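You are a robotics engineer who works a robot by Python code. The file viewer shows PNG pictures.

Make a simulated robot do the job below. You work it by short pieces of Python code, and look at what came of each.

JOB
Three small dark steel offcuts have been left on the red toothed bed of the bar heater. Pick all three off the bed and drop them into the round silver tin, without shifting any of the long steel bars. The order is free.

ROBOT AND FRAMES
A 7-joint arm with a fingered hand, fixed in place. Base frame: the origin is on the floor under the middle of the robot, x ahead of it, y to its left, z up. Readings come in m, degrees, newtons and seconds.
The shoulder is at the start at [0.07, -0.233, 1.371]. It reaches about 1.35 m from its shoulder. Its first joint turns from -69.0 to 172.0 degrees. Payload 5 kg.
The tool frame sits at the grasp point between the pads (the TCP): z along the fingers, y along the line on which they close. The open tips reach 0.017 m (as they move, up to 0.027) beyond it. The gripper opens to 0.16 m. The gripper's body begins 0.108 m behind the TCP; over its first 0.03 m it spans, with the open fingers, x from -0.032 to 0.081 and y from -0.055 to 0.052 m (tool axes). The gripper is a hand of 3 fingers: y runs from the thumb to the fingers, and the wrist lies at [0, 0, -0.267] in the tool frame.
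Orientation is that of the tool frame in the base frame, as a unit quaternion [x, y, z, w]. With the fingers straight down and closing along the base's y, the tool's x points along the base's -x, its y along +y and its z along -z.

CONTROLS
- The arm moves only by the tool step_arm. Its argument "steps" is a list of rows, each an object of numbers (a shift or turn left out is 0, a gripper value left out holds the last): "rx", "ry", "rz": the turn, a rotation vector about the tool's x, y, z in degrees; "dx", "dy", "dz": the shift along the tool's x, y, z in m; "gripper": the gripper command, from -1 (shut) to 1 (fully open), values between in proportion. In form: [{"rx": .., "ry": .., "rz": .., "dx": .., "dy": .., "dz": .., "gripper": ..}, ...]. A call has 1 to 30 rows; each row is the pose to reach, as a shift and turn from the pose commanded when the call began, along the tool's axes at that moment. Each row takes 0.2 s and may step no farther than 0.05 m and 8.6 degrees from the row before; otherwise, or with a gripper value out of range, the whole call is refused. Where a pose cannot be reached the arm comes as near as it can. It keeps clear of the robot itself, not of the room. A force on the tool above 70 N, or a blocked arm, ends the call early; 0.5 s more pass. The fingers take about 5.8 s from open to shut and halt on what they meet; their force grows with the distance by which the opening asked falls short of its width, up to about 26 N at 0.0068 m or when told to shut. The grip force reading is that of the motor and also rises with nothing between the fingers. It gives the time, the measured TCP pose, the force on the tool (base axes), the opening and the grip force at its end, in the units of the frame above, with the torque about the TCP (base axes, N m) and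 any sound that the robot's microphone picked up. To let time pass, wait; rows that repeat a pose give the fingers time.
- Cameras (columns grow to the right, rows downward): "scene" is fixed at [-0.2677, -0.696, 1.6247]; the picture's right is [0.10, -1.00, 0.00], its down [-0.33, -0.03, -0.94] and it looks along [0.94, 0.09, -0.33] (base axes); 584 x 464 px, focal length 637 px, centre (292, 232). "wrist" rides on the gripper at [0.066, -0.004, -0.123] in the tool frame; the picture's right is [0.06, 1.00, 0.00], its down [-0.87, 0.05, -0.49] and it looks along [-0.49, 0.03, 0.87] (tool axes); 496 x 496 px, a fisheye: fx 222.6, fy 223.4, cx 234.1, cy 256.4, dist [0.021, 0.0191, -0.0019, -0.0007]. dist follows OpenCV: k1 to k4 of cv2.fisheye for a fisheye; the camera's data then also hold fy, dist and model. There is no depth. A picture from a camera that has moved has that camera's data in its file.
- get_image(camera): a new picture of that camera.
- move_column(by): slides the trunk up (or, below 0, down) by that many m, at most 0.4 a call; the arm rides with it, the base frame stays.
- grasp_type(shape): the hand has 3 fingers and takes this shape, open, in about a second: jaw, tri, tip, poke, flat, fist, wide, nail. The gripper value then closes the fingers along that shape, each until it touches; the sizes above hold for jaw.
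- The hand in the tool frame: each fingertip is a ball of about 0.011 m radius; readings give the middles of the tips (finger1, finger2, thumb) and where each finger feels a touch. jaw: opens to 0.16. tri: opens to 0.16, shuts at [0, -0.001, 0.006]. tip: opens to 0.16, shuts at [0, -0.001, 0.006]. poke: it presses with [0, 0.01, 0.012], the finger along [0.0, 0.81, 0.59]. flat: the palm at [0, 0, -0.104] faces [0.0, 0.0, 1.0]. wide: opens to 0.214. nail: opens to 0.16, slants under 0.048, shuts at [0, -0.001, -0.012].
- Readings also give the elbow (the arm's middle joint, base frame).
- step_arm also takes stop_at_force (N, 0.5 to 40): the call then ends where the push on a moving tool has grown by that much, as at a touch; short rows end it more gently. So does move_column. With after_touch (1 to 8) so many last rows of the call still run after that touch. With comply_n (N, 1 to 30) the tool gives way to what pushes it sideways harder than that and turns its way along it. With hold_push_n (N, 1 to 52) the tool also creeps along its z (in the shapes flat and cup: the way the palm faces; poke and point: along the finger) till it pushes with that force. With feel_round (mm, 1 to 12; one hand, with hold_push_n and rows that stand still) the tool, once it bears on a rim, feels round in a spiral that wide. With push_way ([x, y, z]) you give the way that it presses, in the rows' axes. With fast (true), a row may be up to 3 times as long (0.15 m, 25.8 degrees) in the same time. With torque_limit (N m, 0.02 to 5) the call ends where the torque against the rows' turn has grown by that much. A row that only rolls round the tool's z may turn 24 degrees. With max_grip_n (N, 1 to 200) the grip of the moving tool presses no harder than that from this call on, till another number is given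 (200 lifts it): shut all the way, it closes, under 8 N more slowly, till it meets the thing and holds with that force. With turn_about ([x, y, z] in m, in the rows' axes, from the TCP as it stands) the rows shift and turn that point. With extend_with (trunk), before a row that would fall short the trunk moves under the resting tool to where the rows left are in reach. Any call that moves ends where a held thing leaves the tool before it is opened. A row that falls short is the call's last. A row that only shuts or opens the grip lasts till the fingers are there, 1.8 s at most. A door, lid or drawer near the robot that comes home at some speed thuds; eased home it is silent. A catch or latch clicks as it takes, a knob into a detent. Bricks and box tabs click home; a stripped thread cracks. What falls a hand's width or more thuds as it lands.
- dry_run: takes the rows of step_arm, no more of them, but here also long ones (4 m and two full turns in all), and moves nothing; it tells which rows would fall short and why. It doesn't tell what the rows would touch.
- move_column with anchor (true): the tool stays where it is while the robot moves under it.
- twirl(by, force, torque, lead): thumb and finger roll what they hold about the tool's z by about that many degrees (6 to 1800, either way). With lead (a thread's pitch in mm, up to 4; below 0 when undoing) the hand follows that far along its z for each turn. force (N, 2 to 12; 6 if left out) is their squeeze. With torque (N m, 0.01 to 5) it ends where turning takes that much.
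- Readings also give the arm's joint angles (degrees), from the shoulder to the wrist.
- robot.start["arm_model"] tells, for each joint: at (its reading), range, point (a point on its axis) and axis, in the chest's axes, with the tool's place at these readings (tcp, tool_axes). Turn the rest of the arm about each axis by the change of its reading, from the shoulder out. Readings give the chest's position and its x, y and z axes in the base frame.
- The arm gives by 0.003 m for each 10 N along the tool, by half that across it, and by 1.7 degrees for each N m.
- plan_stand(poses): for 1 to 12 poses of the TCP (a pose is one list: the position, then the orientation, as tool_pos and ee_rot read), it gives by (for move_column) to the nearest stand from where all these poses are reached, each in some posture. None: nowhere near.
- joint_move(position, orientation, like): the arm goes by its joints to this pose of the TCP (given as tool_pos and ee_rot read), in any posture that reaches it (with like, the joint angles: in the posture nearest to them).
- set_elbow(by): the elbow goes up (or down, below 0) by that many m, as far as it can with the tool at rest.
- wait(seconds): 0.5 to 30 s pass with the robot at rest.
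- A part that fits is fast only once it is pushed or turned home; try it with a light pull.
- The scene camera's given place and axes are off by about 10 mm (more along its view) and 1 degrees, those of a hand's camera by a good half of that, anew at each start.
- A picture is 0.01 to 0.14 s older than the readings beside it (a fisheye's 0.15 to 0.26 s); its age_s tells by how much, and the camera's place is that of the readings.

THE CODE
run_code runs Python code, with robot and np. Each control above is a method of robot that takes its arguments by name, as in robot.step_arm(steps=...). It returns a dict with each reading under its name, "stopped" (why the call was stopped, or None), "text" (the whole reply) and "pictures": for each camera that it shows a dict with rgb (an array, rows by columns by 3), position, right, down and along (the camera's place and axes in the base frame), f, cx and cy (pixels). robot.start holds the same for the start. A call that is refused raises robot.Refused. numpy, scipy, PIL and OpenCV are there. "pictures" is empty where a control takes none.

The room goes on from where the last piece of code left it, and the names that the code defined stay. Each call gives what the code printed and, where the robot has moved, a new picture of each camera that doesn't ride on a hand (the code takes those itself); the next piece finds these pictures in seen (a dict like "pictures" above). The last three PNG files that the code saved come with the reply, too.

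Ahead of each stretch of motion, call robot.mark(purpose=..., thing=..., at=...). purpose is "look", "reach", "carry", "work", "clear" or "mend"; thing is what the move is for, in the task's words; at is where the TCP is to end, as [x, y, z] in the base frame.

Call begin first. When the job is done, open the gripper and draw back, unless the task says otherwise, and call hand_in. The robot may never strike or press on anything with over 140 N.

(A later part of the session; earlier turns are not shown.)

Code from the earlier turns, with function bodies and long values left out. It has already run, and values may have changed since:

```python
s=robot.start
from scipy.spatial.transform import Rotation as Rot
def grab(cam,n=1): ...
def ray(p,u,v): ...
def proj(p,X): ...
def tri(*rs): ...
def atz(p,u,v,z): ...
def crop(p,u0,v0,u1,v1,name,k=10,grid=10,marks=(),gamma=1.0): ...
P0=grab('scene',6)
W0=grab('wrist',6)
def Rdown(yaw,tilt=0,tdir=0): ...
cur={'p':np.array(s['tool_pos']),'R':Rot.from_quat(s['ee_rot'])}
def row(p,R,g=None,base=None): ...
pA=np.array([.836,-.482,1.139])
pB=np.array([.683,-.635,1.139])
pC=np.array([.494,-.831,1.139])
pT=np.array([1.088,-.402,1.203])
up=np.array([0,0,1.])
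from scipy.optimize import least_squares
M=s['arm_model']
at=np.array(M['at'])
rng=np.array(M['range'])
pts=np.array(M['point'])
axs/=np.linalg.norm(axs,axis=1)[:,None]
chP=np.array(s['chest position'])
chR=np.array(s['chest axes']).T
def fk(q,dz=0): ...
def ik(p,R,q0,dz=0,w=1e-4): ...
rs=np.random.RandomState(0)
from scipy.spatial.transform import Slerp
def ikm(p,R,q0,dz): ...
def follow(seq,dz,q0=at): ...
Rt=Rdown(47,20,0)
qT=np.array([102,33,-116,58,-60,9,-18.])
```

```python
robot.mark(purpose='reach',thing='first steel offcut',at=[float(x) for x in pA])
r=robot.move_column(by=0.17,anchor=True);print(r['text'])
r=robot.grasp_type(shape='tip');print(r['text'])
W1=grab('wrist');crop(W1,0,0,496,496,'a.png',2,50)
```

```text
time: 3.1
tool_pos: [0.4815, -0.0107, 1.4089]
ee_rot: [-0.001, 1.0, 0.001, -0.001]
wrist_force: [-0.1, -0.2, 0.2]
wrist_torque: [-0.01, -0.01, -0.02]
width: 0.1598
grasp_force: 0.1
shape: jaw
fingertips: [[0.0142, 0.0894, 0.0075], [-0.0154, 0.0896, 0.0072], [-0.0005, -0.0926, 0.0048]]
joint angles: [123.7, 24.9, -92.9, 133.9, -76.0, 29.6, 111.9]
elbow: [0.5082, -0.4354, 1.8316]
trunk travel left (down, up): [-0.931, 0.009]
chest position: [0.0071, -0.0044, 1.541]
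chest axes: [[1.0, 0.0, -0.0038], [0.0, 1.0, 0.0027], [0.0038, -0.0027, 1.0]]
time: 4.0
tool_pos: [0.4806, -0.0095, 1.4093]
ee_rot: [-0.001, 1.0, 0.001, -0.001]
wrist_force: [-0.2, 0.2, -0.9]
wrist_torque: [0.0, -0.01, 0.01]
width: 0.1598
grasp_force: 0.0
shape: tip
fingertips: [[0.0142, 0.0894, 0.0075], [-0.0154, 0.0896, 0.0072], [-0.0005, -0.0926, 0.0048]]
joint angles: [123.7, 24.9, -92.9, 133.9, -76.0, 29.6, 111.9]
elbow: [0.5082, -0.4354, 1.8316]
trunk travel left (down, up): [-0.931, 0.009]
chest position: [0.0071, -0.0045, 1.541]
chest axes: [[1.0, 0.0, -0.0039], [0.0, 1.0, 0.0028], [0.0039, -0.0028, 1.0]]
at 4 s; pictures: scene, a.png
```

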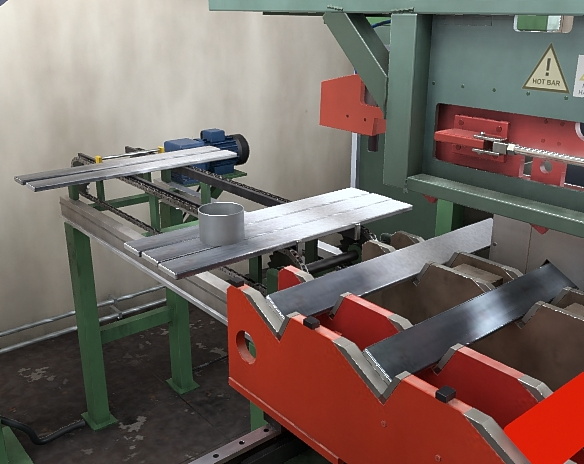

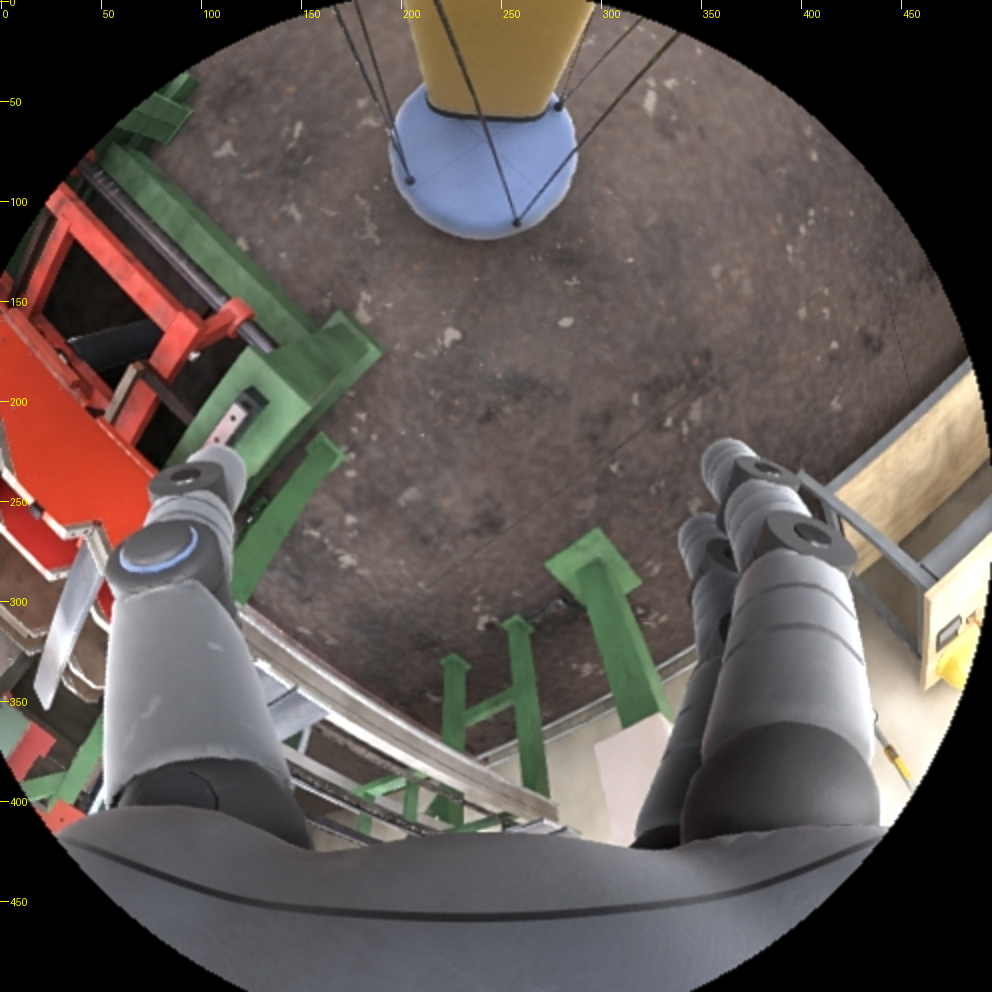

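```python
G=lambda w:-1+2*w/.16
last=r
def sync(r):
    cur['p']=np.array(r['tool_pos']);cur['R']=Rot.from_quat(r['ee_rot'])
def plan(ctrl,R1,g=None,vmax=.04,nmin=2,g0=None,gfrom=0):
    # Bezier curve from the commanded pose through control points, eased at both ends
    c=np.array([cur['p']]+[np.array(x) for x in ctrl]);n=len(c)-1
    from math import comb
    T=np.linspace(0,1,400);Cv=sum(comb(n,i)*(T**i*(1-T)**(n-i))[:,None]*c[i] for i in range(n+1))
    L=np.r_[0,np.cumsum(np.linalg.norm(np.diff(Cv,axis=0),axis=1))]+T*1e-9
    ang=np.degrees((cur['R'].inv()*R1).magnitude())
    N=int(min(30,max(nmin,np.ceil(1.34*L[-1]/vmax),np.ceil(1.34*ang/7))))
    a=.25
    def ease(t):
        v=1/(1-a)
        return v*t*t/(2*a) if t<a else (1-v*(1-t)**2/(2*a) if t>1-a else v*(t-a/2))
    sl=Slerp([0,1],Rot.concatenate([cur['R'],R1]));rows=[]
    for k in range(1,N+1):
        e=min(1,ease(k/N));p=np.array([np.interp(e*L[-1],L,Cv[:,j]) for j in range(3)])
        rows.append(row(p,sl(e),g if k/N>=gfrom else g0))
    return rows
def brief(r):
    for k in ('stopped','time','tool_pos','ee_rot','wrist_force','width','grasp_force','fingertips','joint angles'): print(k,r.get(k))
    for k in r:
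        if k not in s and k!='pictures': print(k,r[k])
def go(ctrl,R1,g=None,vmax=.04,nmin=2,gfrom=0,check=True,**kw):
    global last
    rows=plan(ctrl,R1,g,vmax,nmin,None,gfrom)
    if check:
        t=robot.dry_run(steps=rows)['text']
        if 'every row is in reach' not in t: raise RuntimeError(t)
    r=robot.step_arm(steps=rows,**kw);last=r
    if r['stopped']: sync(r)
    else: cur['p']=np.array(ctrl[-1]);cur['R']=R1
    brief(r);print('err',np.array(r['tool_pos'])-cur['p'],(Rot.from_quat(r['ee_rot'])*cur['R'].inv()).as_rotvec(degrees=True))
    return r
np.set_printoptions(precision=4,suppress=True,linewidth=160)
sync(r)
h=pA+np.array([-.05,.06,.11])
r=go([h],Rdown(48),G(.05),nmin=22)
import time;time.sleep(.4)
W2=grab('wrist',4);r2=r;P2=grab('scene',4);crop(W2,0,0,496,496,'a.png',3,50,marks=[proj(W2,x) for x in (pA,pB,pT)])
```

```text
stopped None
time 9.6
tool_pos [0.7854, -0.4221, 1.2528]
ee_rot [-0.404, 0.915, 0.0, 0.001]
wrist_force [0.3, 0.5, 0.3]
width 0.0504
grasp_force 0.0
fingertips [[0.0151, 0.0347, 0.0056], [-0.0152, 0.0351, 0.0064], [0.0003, -0.0368, 0.0051]]
joint angles [122.7, 47.3, -131.9, 98.6, -70.2, 18.3, -1.2]
joints allow a turn about the tool's z of [170.0, -170.0]
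err [-0.0006 -0.0001  0.0038] [ 0.0466 -0.1047 -0.3542]
at 10 s; pictures: scene, a.png
```

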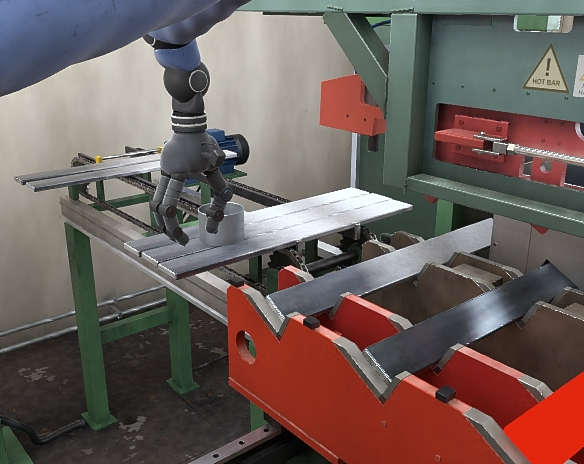

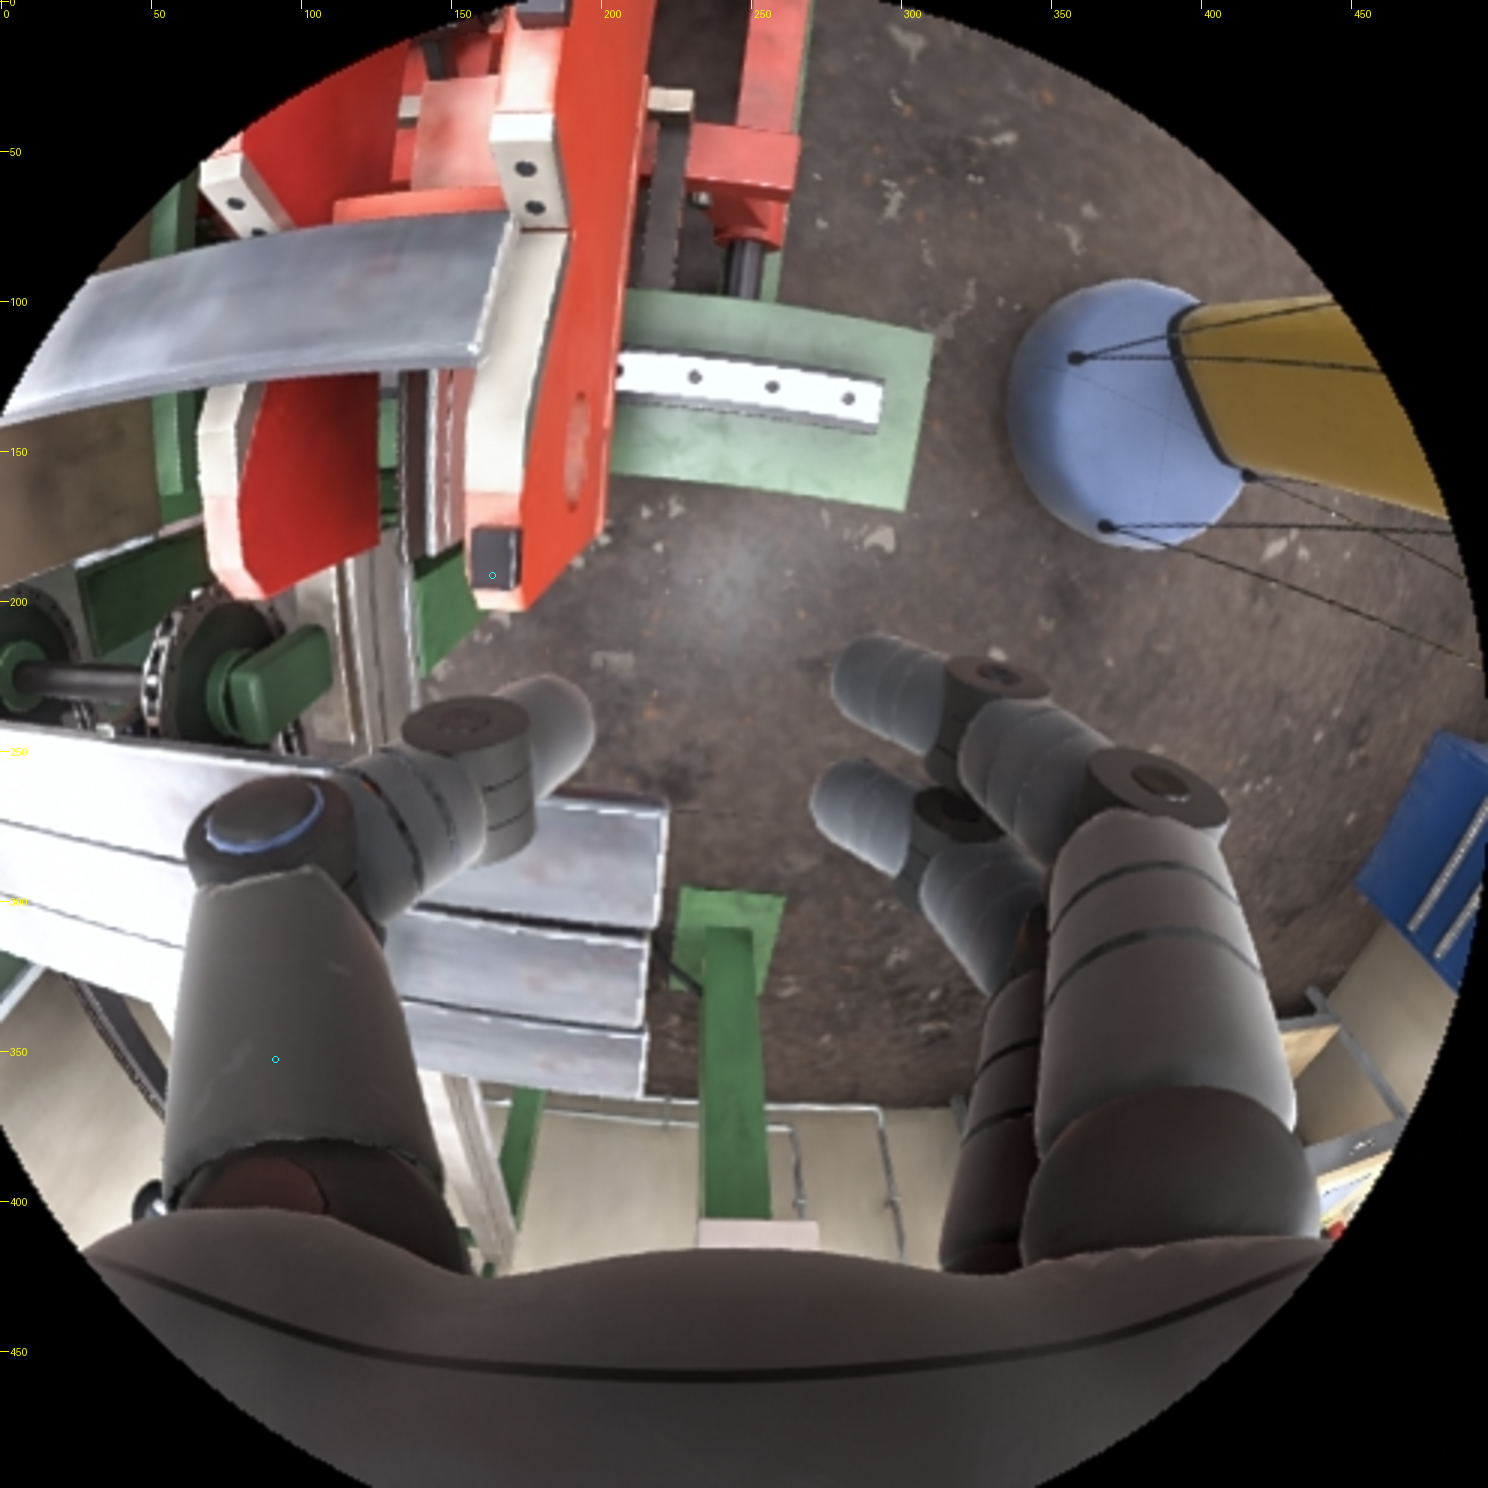

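```python
def tips(r):
    R=Rot.from_quat(r['ee_rot']);return np.array(r['tool_pos'])+R.apply(np.array(r['fingertips']))
def ballmarks(p,c,rad=.011,n=24):
    d=c-p['position'];D=np.linalg.norm(d);d/=D;a=np.cross(d,[.3,.2,1]);a/=np.linalg.norm(a);b=np.cross(d,a)
    rr=rad/np.sqrt(1-(rad/D)**2)
    return [proj(p,c+rr*(np.cos(t)*a+np.sin(t)*b)) for t in np.linspace(0,2*np.pi,n,endpoint=False)]
crop(W2,140,150,330,300,'a.png',8,marks=sum([ballmarks(W2,c) for c in tips(r2)],[]))
crop(W2,60,0,220,140,'b.png',9)
crop(P2,140,170,250,260,'c.png',12,marks=sum([ballmarks(P2,c) for c in tips(r2)],[]))
print({k:v for k,v in W2.items() if k!='rgb'}); print(r2['text'])
print(Rot.from_quat(r2['ee_rot']).inv().apply(W2['position']-r2['tool_pos']))
print(Rot.from_quat(s['ee_rot']).inv().apply(W0['position']-s['tool_pos']))
```

```text
{'position': array([ 0.7418, -0.4735,  1.3762]), 'right': array([-0.7807,  0.625 , -0.0035]), 'down': array([0.5422, 0.6801, 0.4934]), 'along': array([ 0.3107,  0.3832, -0.8698]), 'f': 222.6, 'cx': 234.1, 'cy': 256.4, 'fy': 223.4, 'dist': array([ 0.021 ,  0.0191, -0.0019, -0.0007]), 'model': 'fisheye', 'age_s': 0.229}
time: 9.6
tool_pos: [0.7854, -0.4221, 1.2528]
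ee_rot: [-0.404, 0.915, 0.0, 0.001]
wrist_force: [0.3, 0.5, 0.3]
wrist_torque: [0.01, 0.02, 0.01]
width: 0.0504
grasp_force: 0.0
shape: tip
fingertips: [[0.0151, 0.0347, 0.0056], [-0.0152, 0.0351, 0.0064], [0.0003, -0.0368, 0.0051]]
joint angles: [122.7, 47.3, -131.9, 98.6, -70.2, 18.3, -1.2]
elbow: [0.4199, -0.6281, 1.7382]
joints allow a turn about the tool's z of: [170.0, -170.0]
trunk travel left (down, up): [-0.931, 0.009]
chest position: [0.0063, -0.0069, 1.5403]
chest axes: [[1.0, 0.0, -0.0044], [0.0, 1.0, 0.0048], [0.0044, -0.0048, 1.0]]
[ 0.0671 -0.0025 -0.1235]
[ 0.0681 -0.0035 -0.1234]
at 10 s; pictures: a.png, b.png, c.png
```

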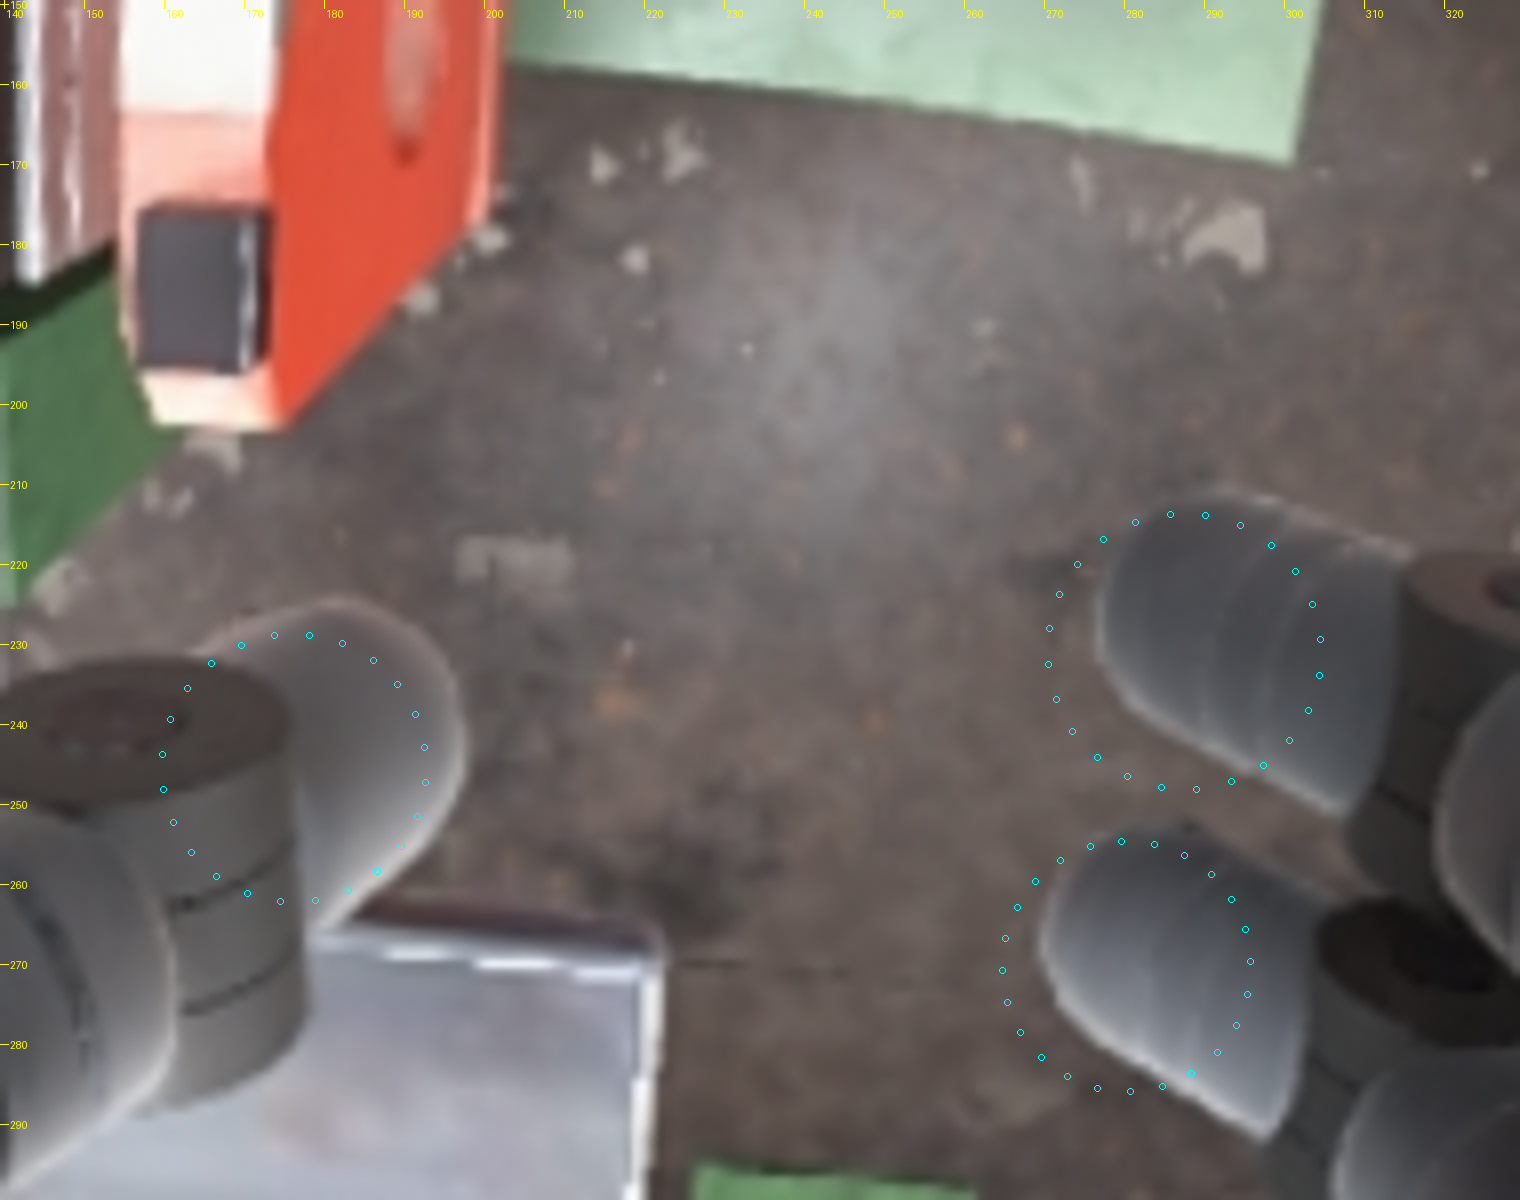

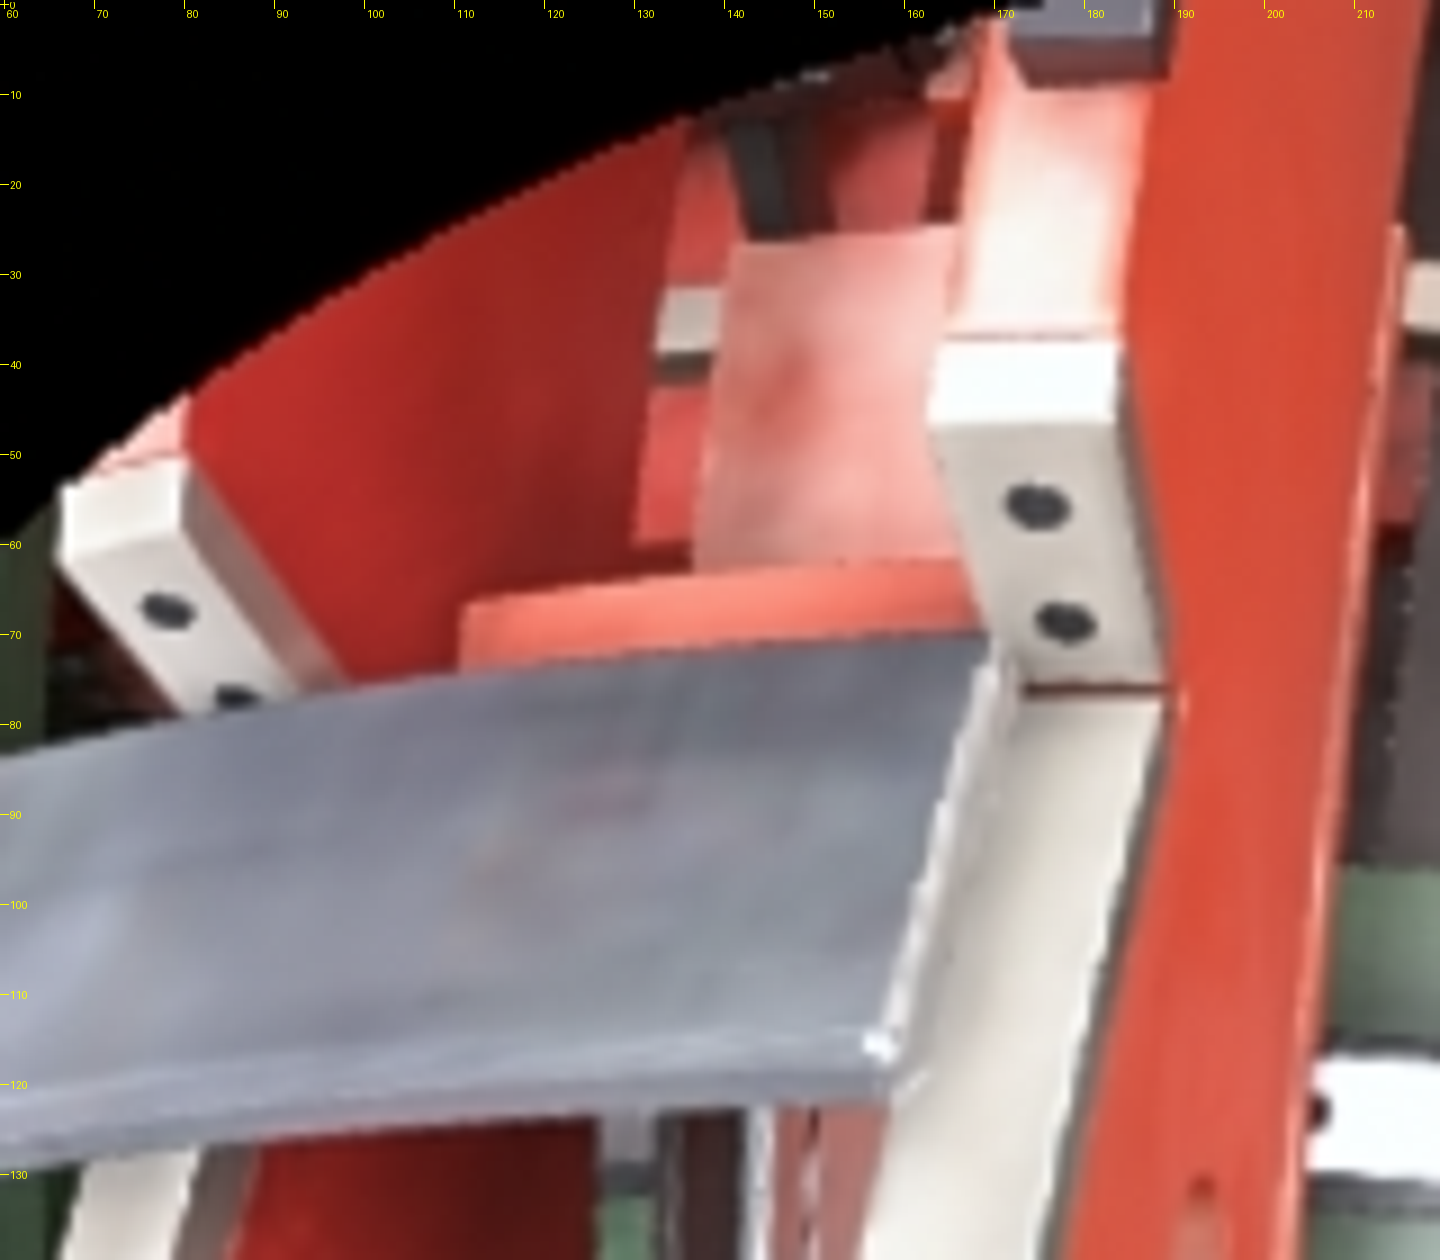

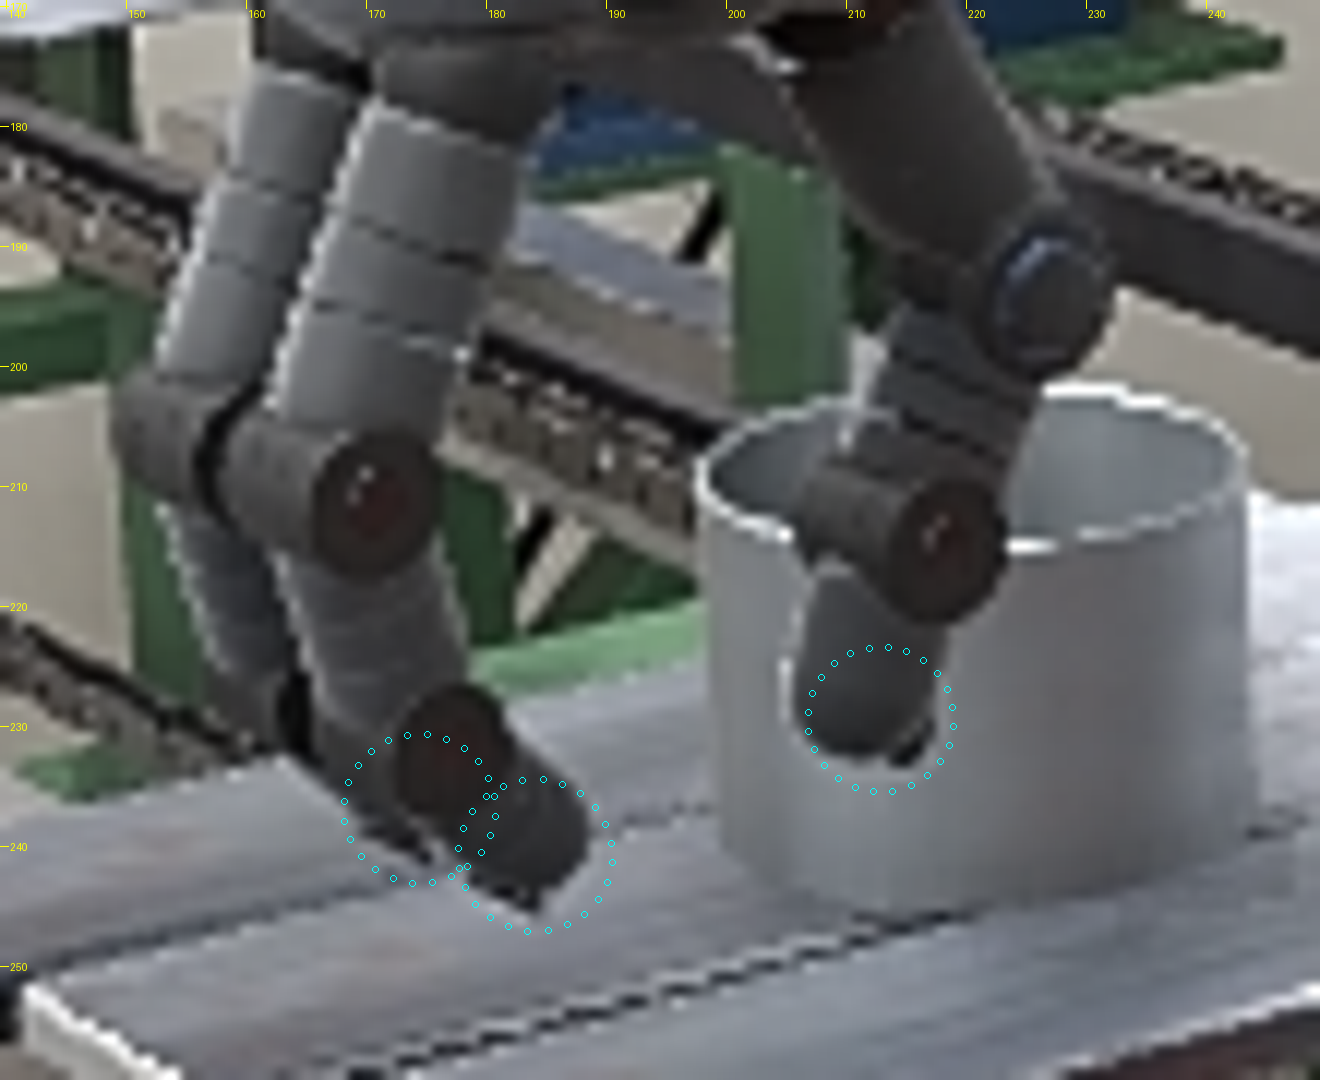

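```python
views={'P':P0,'W0':W0,'W2':W2}
feat={
'A':{'W2':(163.6,185.8),'P':(235.7,280)},
's1':{'W2':(174.8,55.8),'W0':(36.5,266.3)},
's2':{'W2':(178,68.7),'W0':(42.7,265.2)},
'notch':{'W2':(191,77.5),'P':(279,342),'W0':(50,258.5)},
'to':{'W2':(183.5,46.5),'P':(285.7,315.3),'W0':(32.5,264)},
'ti':{'W2':(162.6,46.7),'P':(295.3,311.2)},
't2':{'W2':(79.5,58),'P':(339.7,294.7),'W0':(26,285.5)},
'bar':{'W2':(157,115.5),'P':(267,296)},
'eo':{'W2':(173.8,164),'P':(242,290.5)},
'ei':{'W2':(154.5,163.3),'P':(251.3,286.7)},
'c4':{'W2':(222,270),'P':(175.5,273.5)},
'c3':{'W2':(218,309),'P':(158,262),'W0':(128,331)},
'c2':{'W2':(214.5,342),'P':(140,251.5),'W0':(147.5,344)},
'c1':{'W2':(214,365),'P':(124,243),'W0':(165,356)},
'k1':{'W0':(205,90),'W2':(358.5,119)},
'k2':{'W0':(258.3,110.7),'W2':(368.5,175.3)},
'k3':{'W0':(279,52.5),'W2':(416,158.3)},
'Bc':{'W2':(187.5,3.3),'P':(302.7,319.3)},
}
known=[('W2',c,u) for c,u in zip(tips(r2),[(292,226.1),(283.6,266.6),(180.8,241.3)])]+[('P',tips(r2)[0],(182.8,238.8)),('P',tips(r2)[2],(211.6,226.7))]
def corr(p,e):
    A=np.array([p['right'],p['down'],p['along']]).T
    U,_,Vt=np.linalg.svd(A);A=U@Vt
    q=dict(p);q['position']=p['position']+A@e[:3];B=A@Rot.from_rotvec(e[3:]).as_matrix()
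    q['right'],q['down'],q['along']=B.T;return q
E=np.zeros(12)
def fix(p): return corr(p,E[6:] if p.get('model')=='fisheye' else E[:6])
def ba(show=True):
    global E,X3,VV
    names=list(feat);wv=[k for k in views if k!='P']
    x0=np.r_[E,np.zeros(6*len(wv)),np.concatenate([tri(*[ray(fix(views[v]),*u) for v,u in feat[n].items()])[0] for n in names])]
    o=12+6*len(wv)
    def cams(x):
        V={'P':corr(views['P'],x[:6])}
        for i,k in enumerate(wv):V[k]=corr(views[k],x[6:12]+x[12+6*i:18+6*i])
        return V
    def f(x):
        V=cams(x);res=[x[:6]/[.007,.007,.012,.012,.012,.012],x[6:12]/[.004,.004,.006,.007,.007,.007],x[12:o]/np.tile([.0005]*3+[.0015]*3,len(wv))]
        for i,n in enumerate(names):
            for v,u in feat[n].items(): res.append((proj(V[v],x[o+3*i:o+3*i+3])-u)/.6)
        for v,c,u in known: res.append((proj(V[v],c)-u)/.8)
        return np.concatenate(res)
    r=least_squares(f,x0,loss='soft_l1',f_scale=2,x_scale=.005);E=r.x[:12];VV=cams(r.x)
    cov=np.sqrt(np.diag(np.linalg.inv(r.jac.T@r.jac)))
    X3={n:r.x[o+3*i:o+3*i+3] for i,n in enumerate(names)}
    print('E',E,'cost',r.cost)
    for i,n in enumerate(names):
        if show is True or n in show: print(n,X3[n],cov[o+3*i:o+3*i+3],[round(float(np.linalg.norm(proj(VV[v],X3[n])-u)),1) for v,u in feat[n].items()])
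    print([(proj(VV[v],c)-u).round(1) for v,c,u in known])
ba()
```

```text
E [ 0.0039 -0.0023 -0.0289 -0.0064  0.0023  0.0023 -0.0025  0.0022 -0.0004 -0.0035 -0.0023 -0.0003] cost 23.039612023659846
A [ 0.8399 -0.4865  1.1293] [0.0014 0.0011 0.0024] [0.5, 0.9]
s1 [ 0.7325 -0.5988  1.1064] [0.0011 0.0022 0.0035] [0.0, 0.1]
s2 [ 0.7398 -0.5912  1.087 ] [0.0012 0.0022 0.0036] [0.0, 0.1]
notch [ 0.7346 -0.5816  1.055 ] [0.0012 0.0018 0.0026] [0.2, 0.0, 0.4]
to [ 0.7188 -0.5957  1.118 ] [0.0011 0.0017 0.0022] [0.4, 0.2, 1.0]
ti [ 0.7354 -0.6119  1.1189] [0.0011 0.0018 0.0024] [0.1, 0.2]
t2 [ 0.8123 -0.6899  1.1185] [0.0015 0.0026 0.0028] [0.3, 0.2, 1.1]
bar [ 0.7927 -0.5534  1.1197] [0.0011 0.0014 0.0024] [0.2, 0.4]
eo [ 0.8172 -0.4989  1.1169] [0.0012 0.0011 0.0024] [0.5, 0.9]
ei [ 0.8336 -0.5154  1.1183] [0.0013 0.0012 0.0025] [0.3, 0.5]
c4 [ 0.8608 -0.3576  1.1292] [0.0015 0.0013 0.0023] [0.2, 0.3]
c3 [ 0.9148 -0.3051  1.1283] [0.0021 0.0017 0.0024] [1.3, 0.9, 2.3]
c2 [ 0.9714 -0.2492  1.129 ] [0.0019 0.0015 0.0021] [0.4, 0.3, 0.3]
c1 [ 1.0194 -0.1971  1.1314] [0.0023 0.0018 0.0023] [0.2, 0.7, 0.7]
k1 [ 0.1322 -0.1965  0.2113] [0.0077 0.0054 0.0138] [0.2, 0.2]
k2 [0.2374 0.1047 0.2163] [0.0072 0.005  0.0152] [0.1, 0.1]
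k3 [-0.1205  0.1925  0.2235] [0.0119 0.0058 0.0169] [0.0, 0.0]
Bc [ 0.6837 -0.6291  1.1301] [0.0013 0.0019 0.0022] [0.1, 0.2]
[array([-0.4,  0.5]), array([ 0.6, -0.6]), array([-0.1, -0.2]), array([ 0.4, -0.8]), array([-0.3,  0.1])]
at 10 s; pictures: none, as the robot has not moved
```

```python
def rect(p,uv,z):
    c=np.array([atz(p,*q,z) for q in uv]);e=np.roll(c,-1,0)-c
    print('centre',c.mean(0),'sides',np.linalg.norm(e,axis=1),'az',np.degrees(np.arctan2(e[:,1],e[:,0])).round(1));return c.mean(0)
pA=rect(VV['W2'],[(156.7,176),(170.8,175.5),(170.8,196.3),(156.7,195.5)],1.129)
robot.mark(purpose='reach',thing='first steel offcut',at=[float(x) for x in pA+.003*up])
r=go([pA+.075*up,pA+.04*up],Rdown(46),G(.04),vmax=.025)
time.sleep(.4)
W3=grab('wrist',4);r3=r;P3=grab('scene',4);crop(W3,0,0,496,496,'a.png',3,50,marks=[proj(fix(W3),x) for x in list(X3.values())+[pT]])
crop(W3,170,140,320,290,'b.png',9)
crop(P3,195,220,285,310,'c.png',12)
```

```text
centre [ 0.8402 -0.4869  1.129 ] sides [0.017  0.0246 0.0175 0.0234] az [ 139.3   45.9  -44.9 -135.3]
stopped None
time 11.4
tool_pos [0.8384, -0.4856, 1.1733]
ee_rot [-0.389, 0.921, -0.003, 0.0]
wrist_force [0.0, 0.5, 0.2]
width 0.0399
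grasp_force 0.1
fingertips [[0.015, 0.0297, 0.0073], [-0.0145, 0.0299, 0.0071], [0.0001, -0.0328, 0.0048]]
joint angles [111.8, 47.8, -127.7, 85.8, -69.9, 15.3, -9.9]
joints allow a turn about the tool's z of [180.0, -160.0]
err [-0.0018  0.0013  0.0043] [-0.3165 -0.1344 -0.2048]
at 11 s; pictures: scene, a.png, b.png, c.png
```

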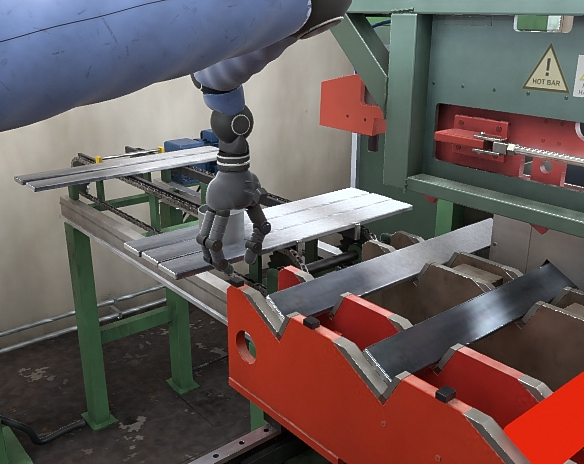

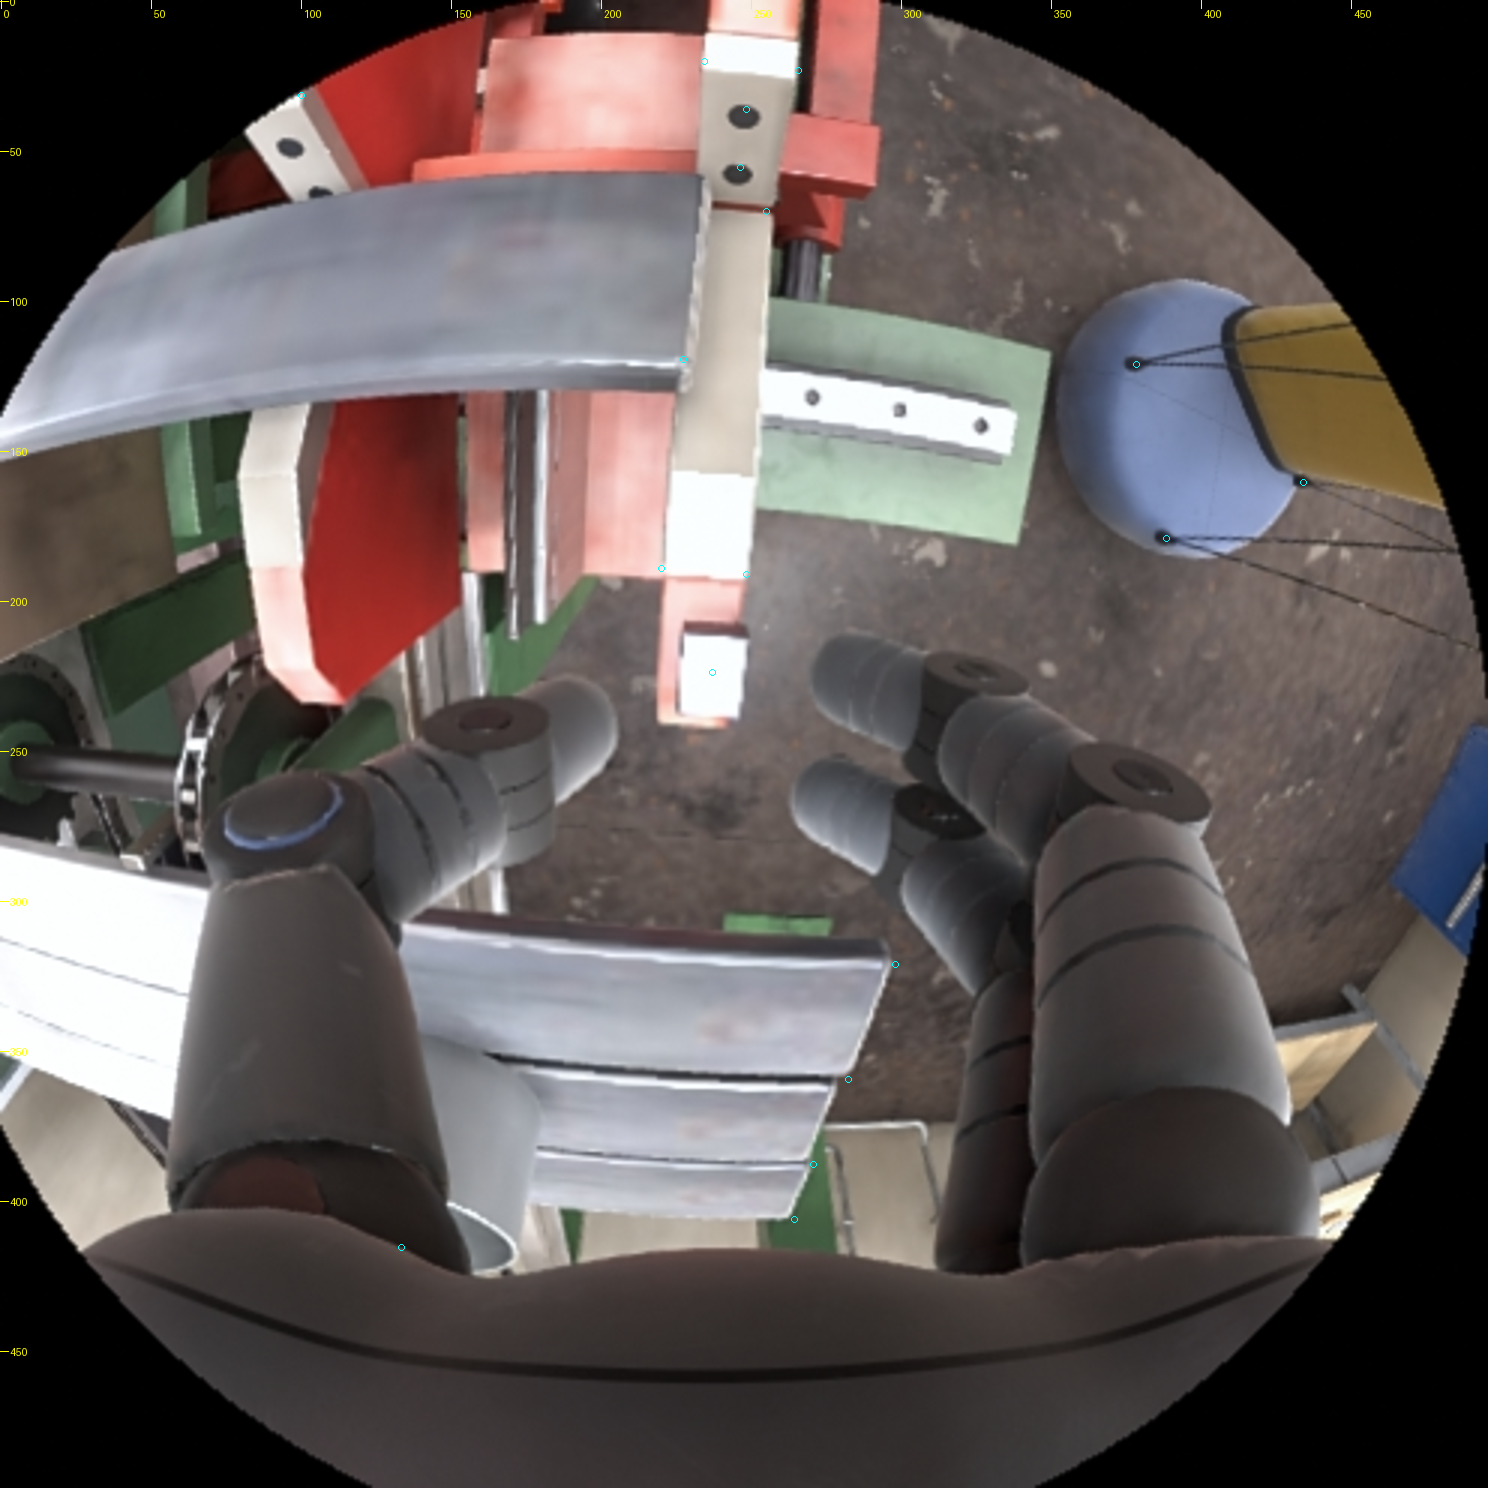

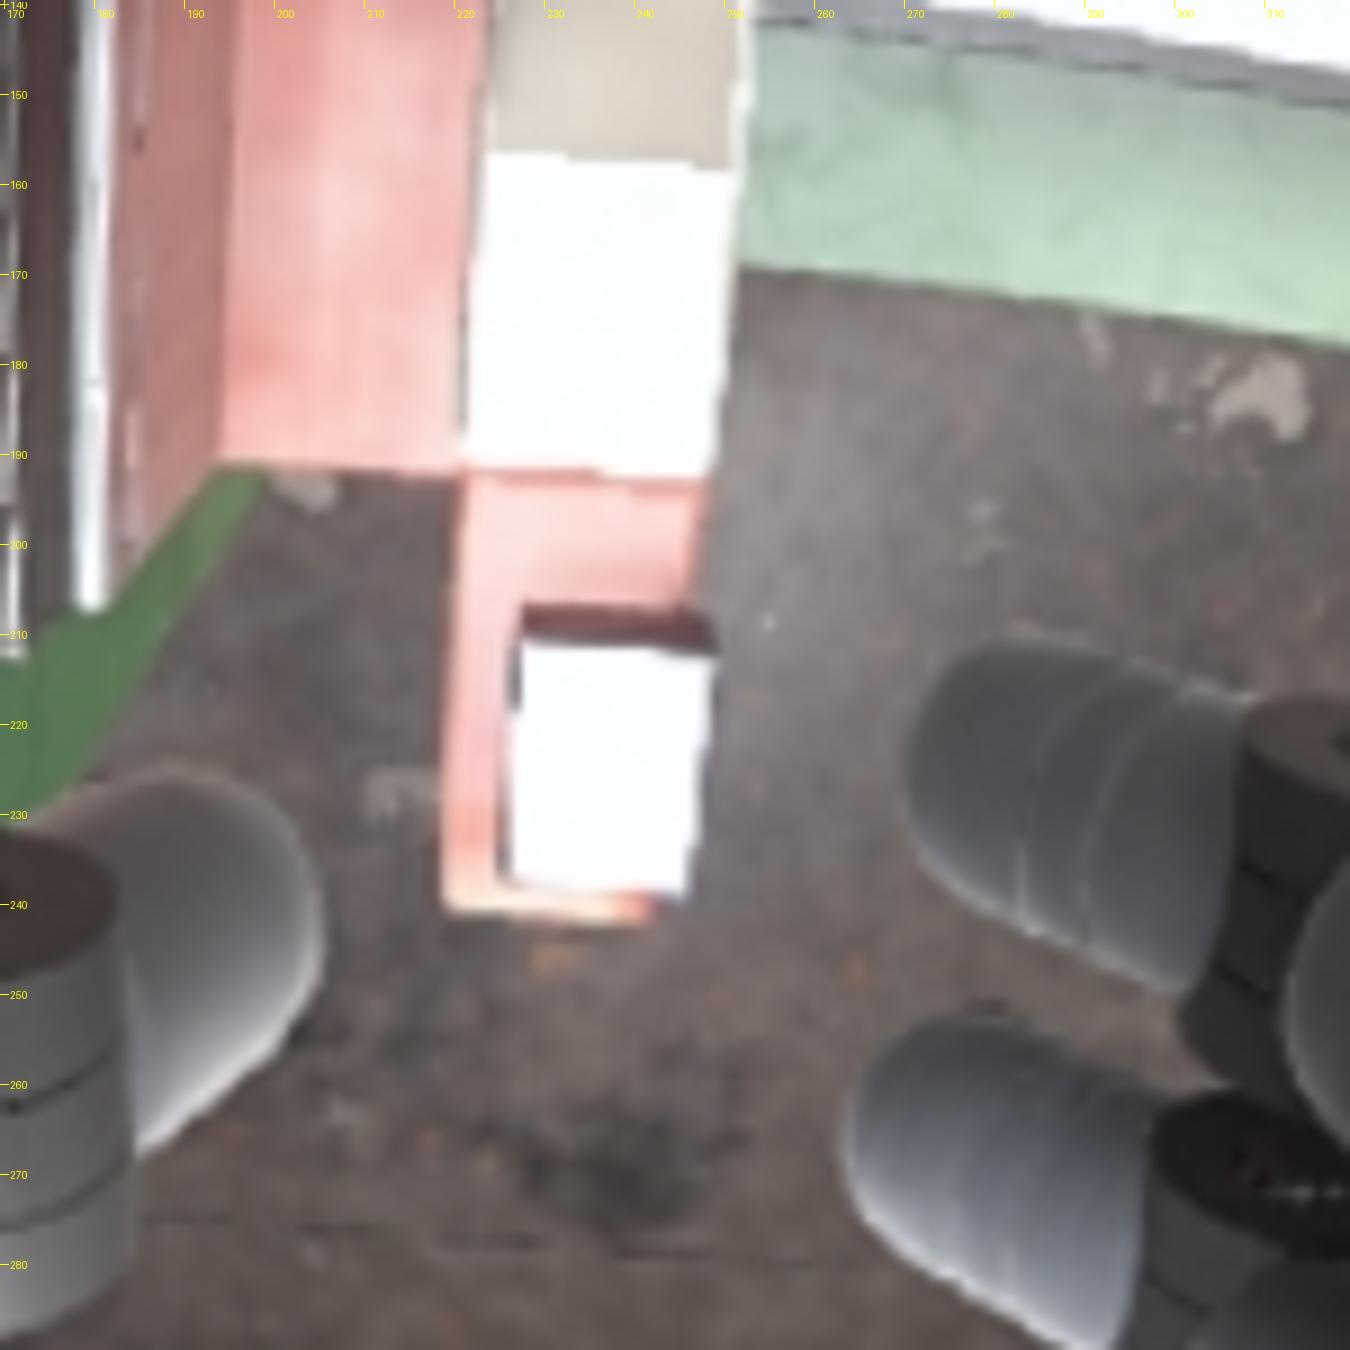

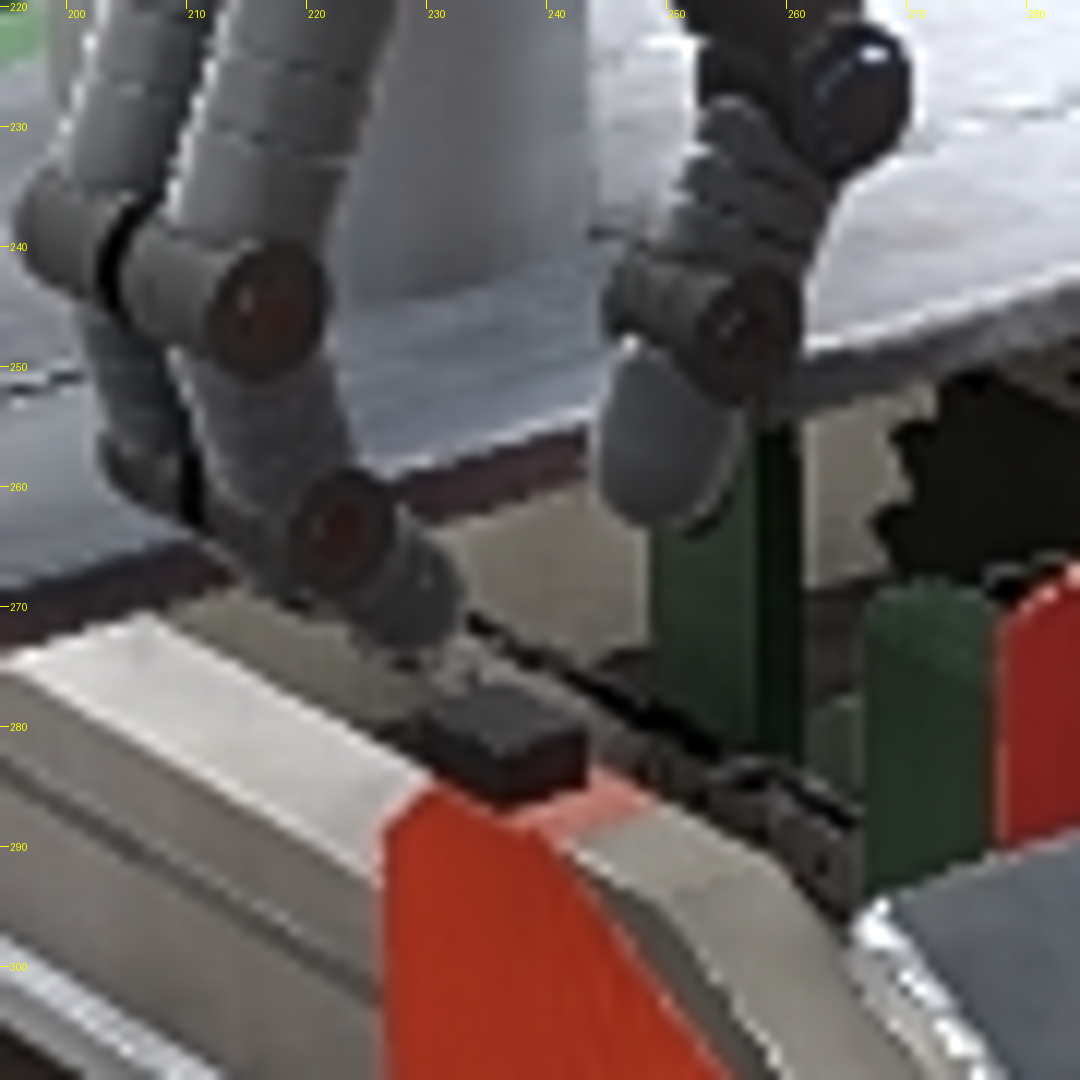

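```python
crop(W3,200,0,300,140,'a.png',9)
crop(W3,130,300,310,430,'b.png',8)
crop(P0,220,270,260,300,'c.png',30,5,gamma=.7)
views['W3']=W3
for n,u in {'A':(236.7,224.9),'s1':(247.6,38.5),'s2':(245.4,57.5),'to':(264.5,26),'ti':(234,22),'eo':(248.3,192.7),'ei':(220.3,191),'k1':(377.5,120.7),'k2':(387.3,178.5),'k3':(433.3,159.7),'c4':(295.5,319.5)}.items(): feat[n]['W3']=u
feat['s3']={'W2':(78.2,67.3),'W3':(96.3,48.8)}
feat['h1']={'W2':(231.3,125.2),'W3':(270.3,132.1)}
feat['h2']={'W2':(257,128.4),'W3':(299.6,136.2)}
feat['h3']={'W2':(282.4,132.3),'W3':(326.6,141.5)}
feat['fl']={'W2':(232.8,193),'W3':(255,208.7)}
for n in ('c3',): feat.pop(n)
known+=[('W3',c,u) for c,u in zip(tips(r3),[(285.3,225.2),(277.2,266.2),(188.6,241.5)])]+[('P',tips(r3)[0],(227.5,268.9)),('P',tips(r3)[2],(249.7,257.4))]
ba()
```

```text
E [ 0.0067 -0.0005 -0.0201 -0.0048 -0.0014  0.0019 -0.0019  0.0018 -0.0009 -0.006  -0.0009 -0.0023] cost 37.69090070752347
A [ 0.8395 -0.4856  1.1306] [0.0007 0.0007 0.0016] [0.6, 1.0, 0.1]
s1 [ 0.7334 -0.5969  1.1077] [0.0009 0.0011 0.0022] [0.3, 0.1, 0.2]
s2 [ 0.7407 -0.5898  1.0882] [0.0009 0.0011 0.0023] [0.1, 0.2, 0.0]
notch [ 0.7355 -0.5802  1.0563] [0.001  0.0012 0.0018] [0.1, 0.0, 0.2]
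to [ 0.7198 -0.5942  1.1187] [0.0008 0.0009 0.0015] [0.1, 0.2, 0.9, 0.2]
ti [ 0.736  -0.6103  1.1201] [0.0008 0.001  0.0016] [0.2, 0.2, 0.1]
t2 [ 0.8127 -0.6875  1.1196] [0.0012 0.0015 0.002 ] [0.3, 0.2, 0.9]
bar [ 0.7929 -0.5522  1.1208] [0.001  0.0009 0.0018] [0.3, 0.4]
eo [ 0.8169 -0.4977  1.1186] [0.0006 0.0007 0.0016] [0.2, 1.1, 0.2]
ei [ 0.833  -0.5139  1.1201] [0.0007 0.0006 0.0017] [0.1, 0.7, 0.3]
c4 [ 0.8614 -0.3572  1.1281] [0.001  0.0012 0.0016] [0.8, 0.7, 0.8]
c2 [ 0.9717 -0.248   1.1295] [0.002  0.0015 0.0019] [0.6, 0.4, 0.6]
c1 [ 1.0197 -0.1958  1.1319] [0.0023 0.0016 0.0021] [0.1, 0.6, 0.9]
k1 [ 0.1335 -0.197   0.2108] [0.0064 0.0046 0.0103] [0.3, 0.1, 0.4]
k2 [0.2374 0.105  0.2133] [0.006  0.0046 0.0113] [0.1, 0.4, 0.4]
k3 [-0.1207  0.1917  0.2218] [0.0095 0.0051 0.0124] [0.1, 0.3, 0.4]
Bc [ 0.6848 -0.6277  1.1309] [0.001  0.0012 0.0017] [0.1, 0.2]
s3 [ 0.8257 -0.6893  1.1073] [0.0016 0.0056 0.007 ] [0.4, 0.2]
h1 [ 0.732  -0.505   0.8301] [0.0017 0.0019 0.0113] [0.1, 0.1]
h2 [ 0.6901 -0.463   0.8362] [0.0023 0.0021 0.0102] [0.3, 0.2]
h3 [ 0.6475 -0.4207  0.8349] [0.0029 0.0026 0.0099] [0.1, 0.1]
fl [ 0.8951 -0.3054  0.5064] [0.007  0.0109 0.038 ] [3.0, 2.1]
[array([-0.7,  0.6]), array([ 0.2, -0.5]), array([-0.7, -0.3]), array([ 0.4, -0.7]), array([-0. ,  0.2]), array([0.3, 0.5]), array([ 1.6, -1.5]), array([-0.1,  1. ]), array([0.2, 0.5]), array([-0.1,  0.4])]
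at 11 s; pictures: a.png, b.png, c.png
```

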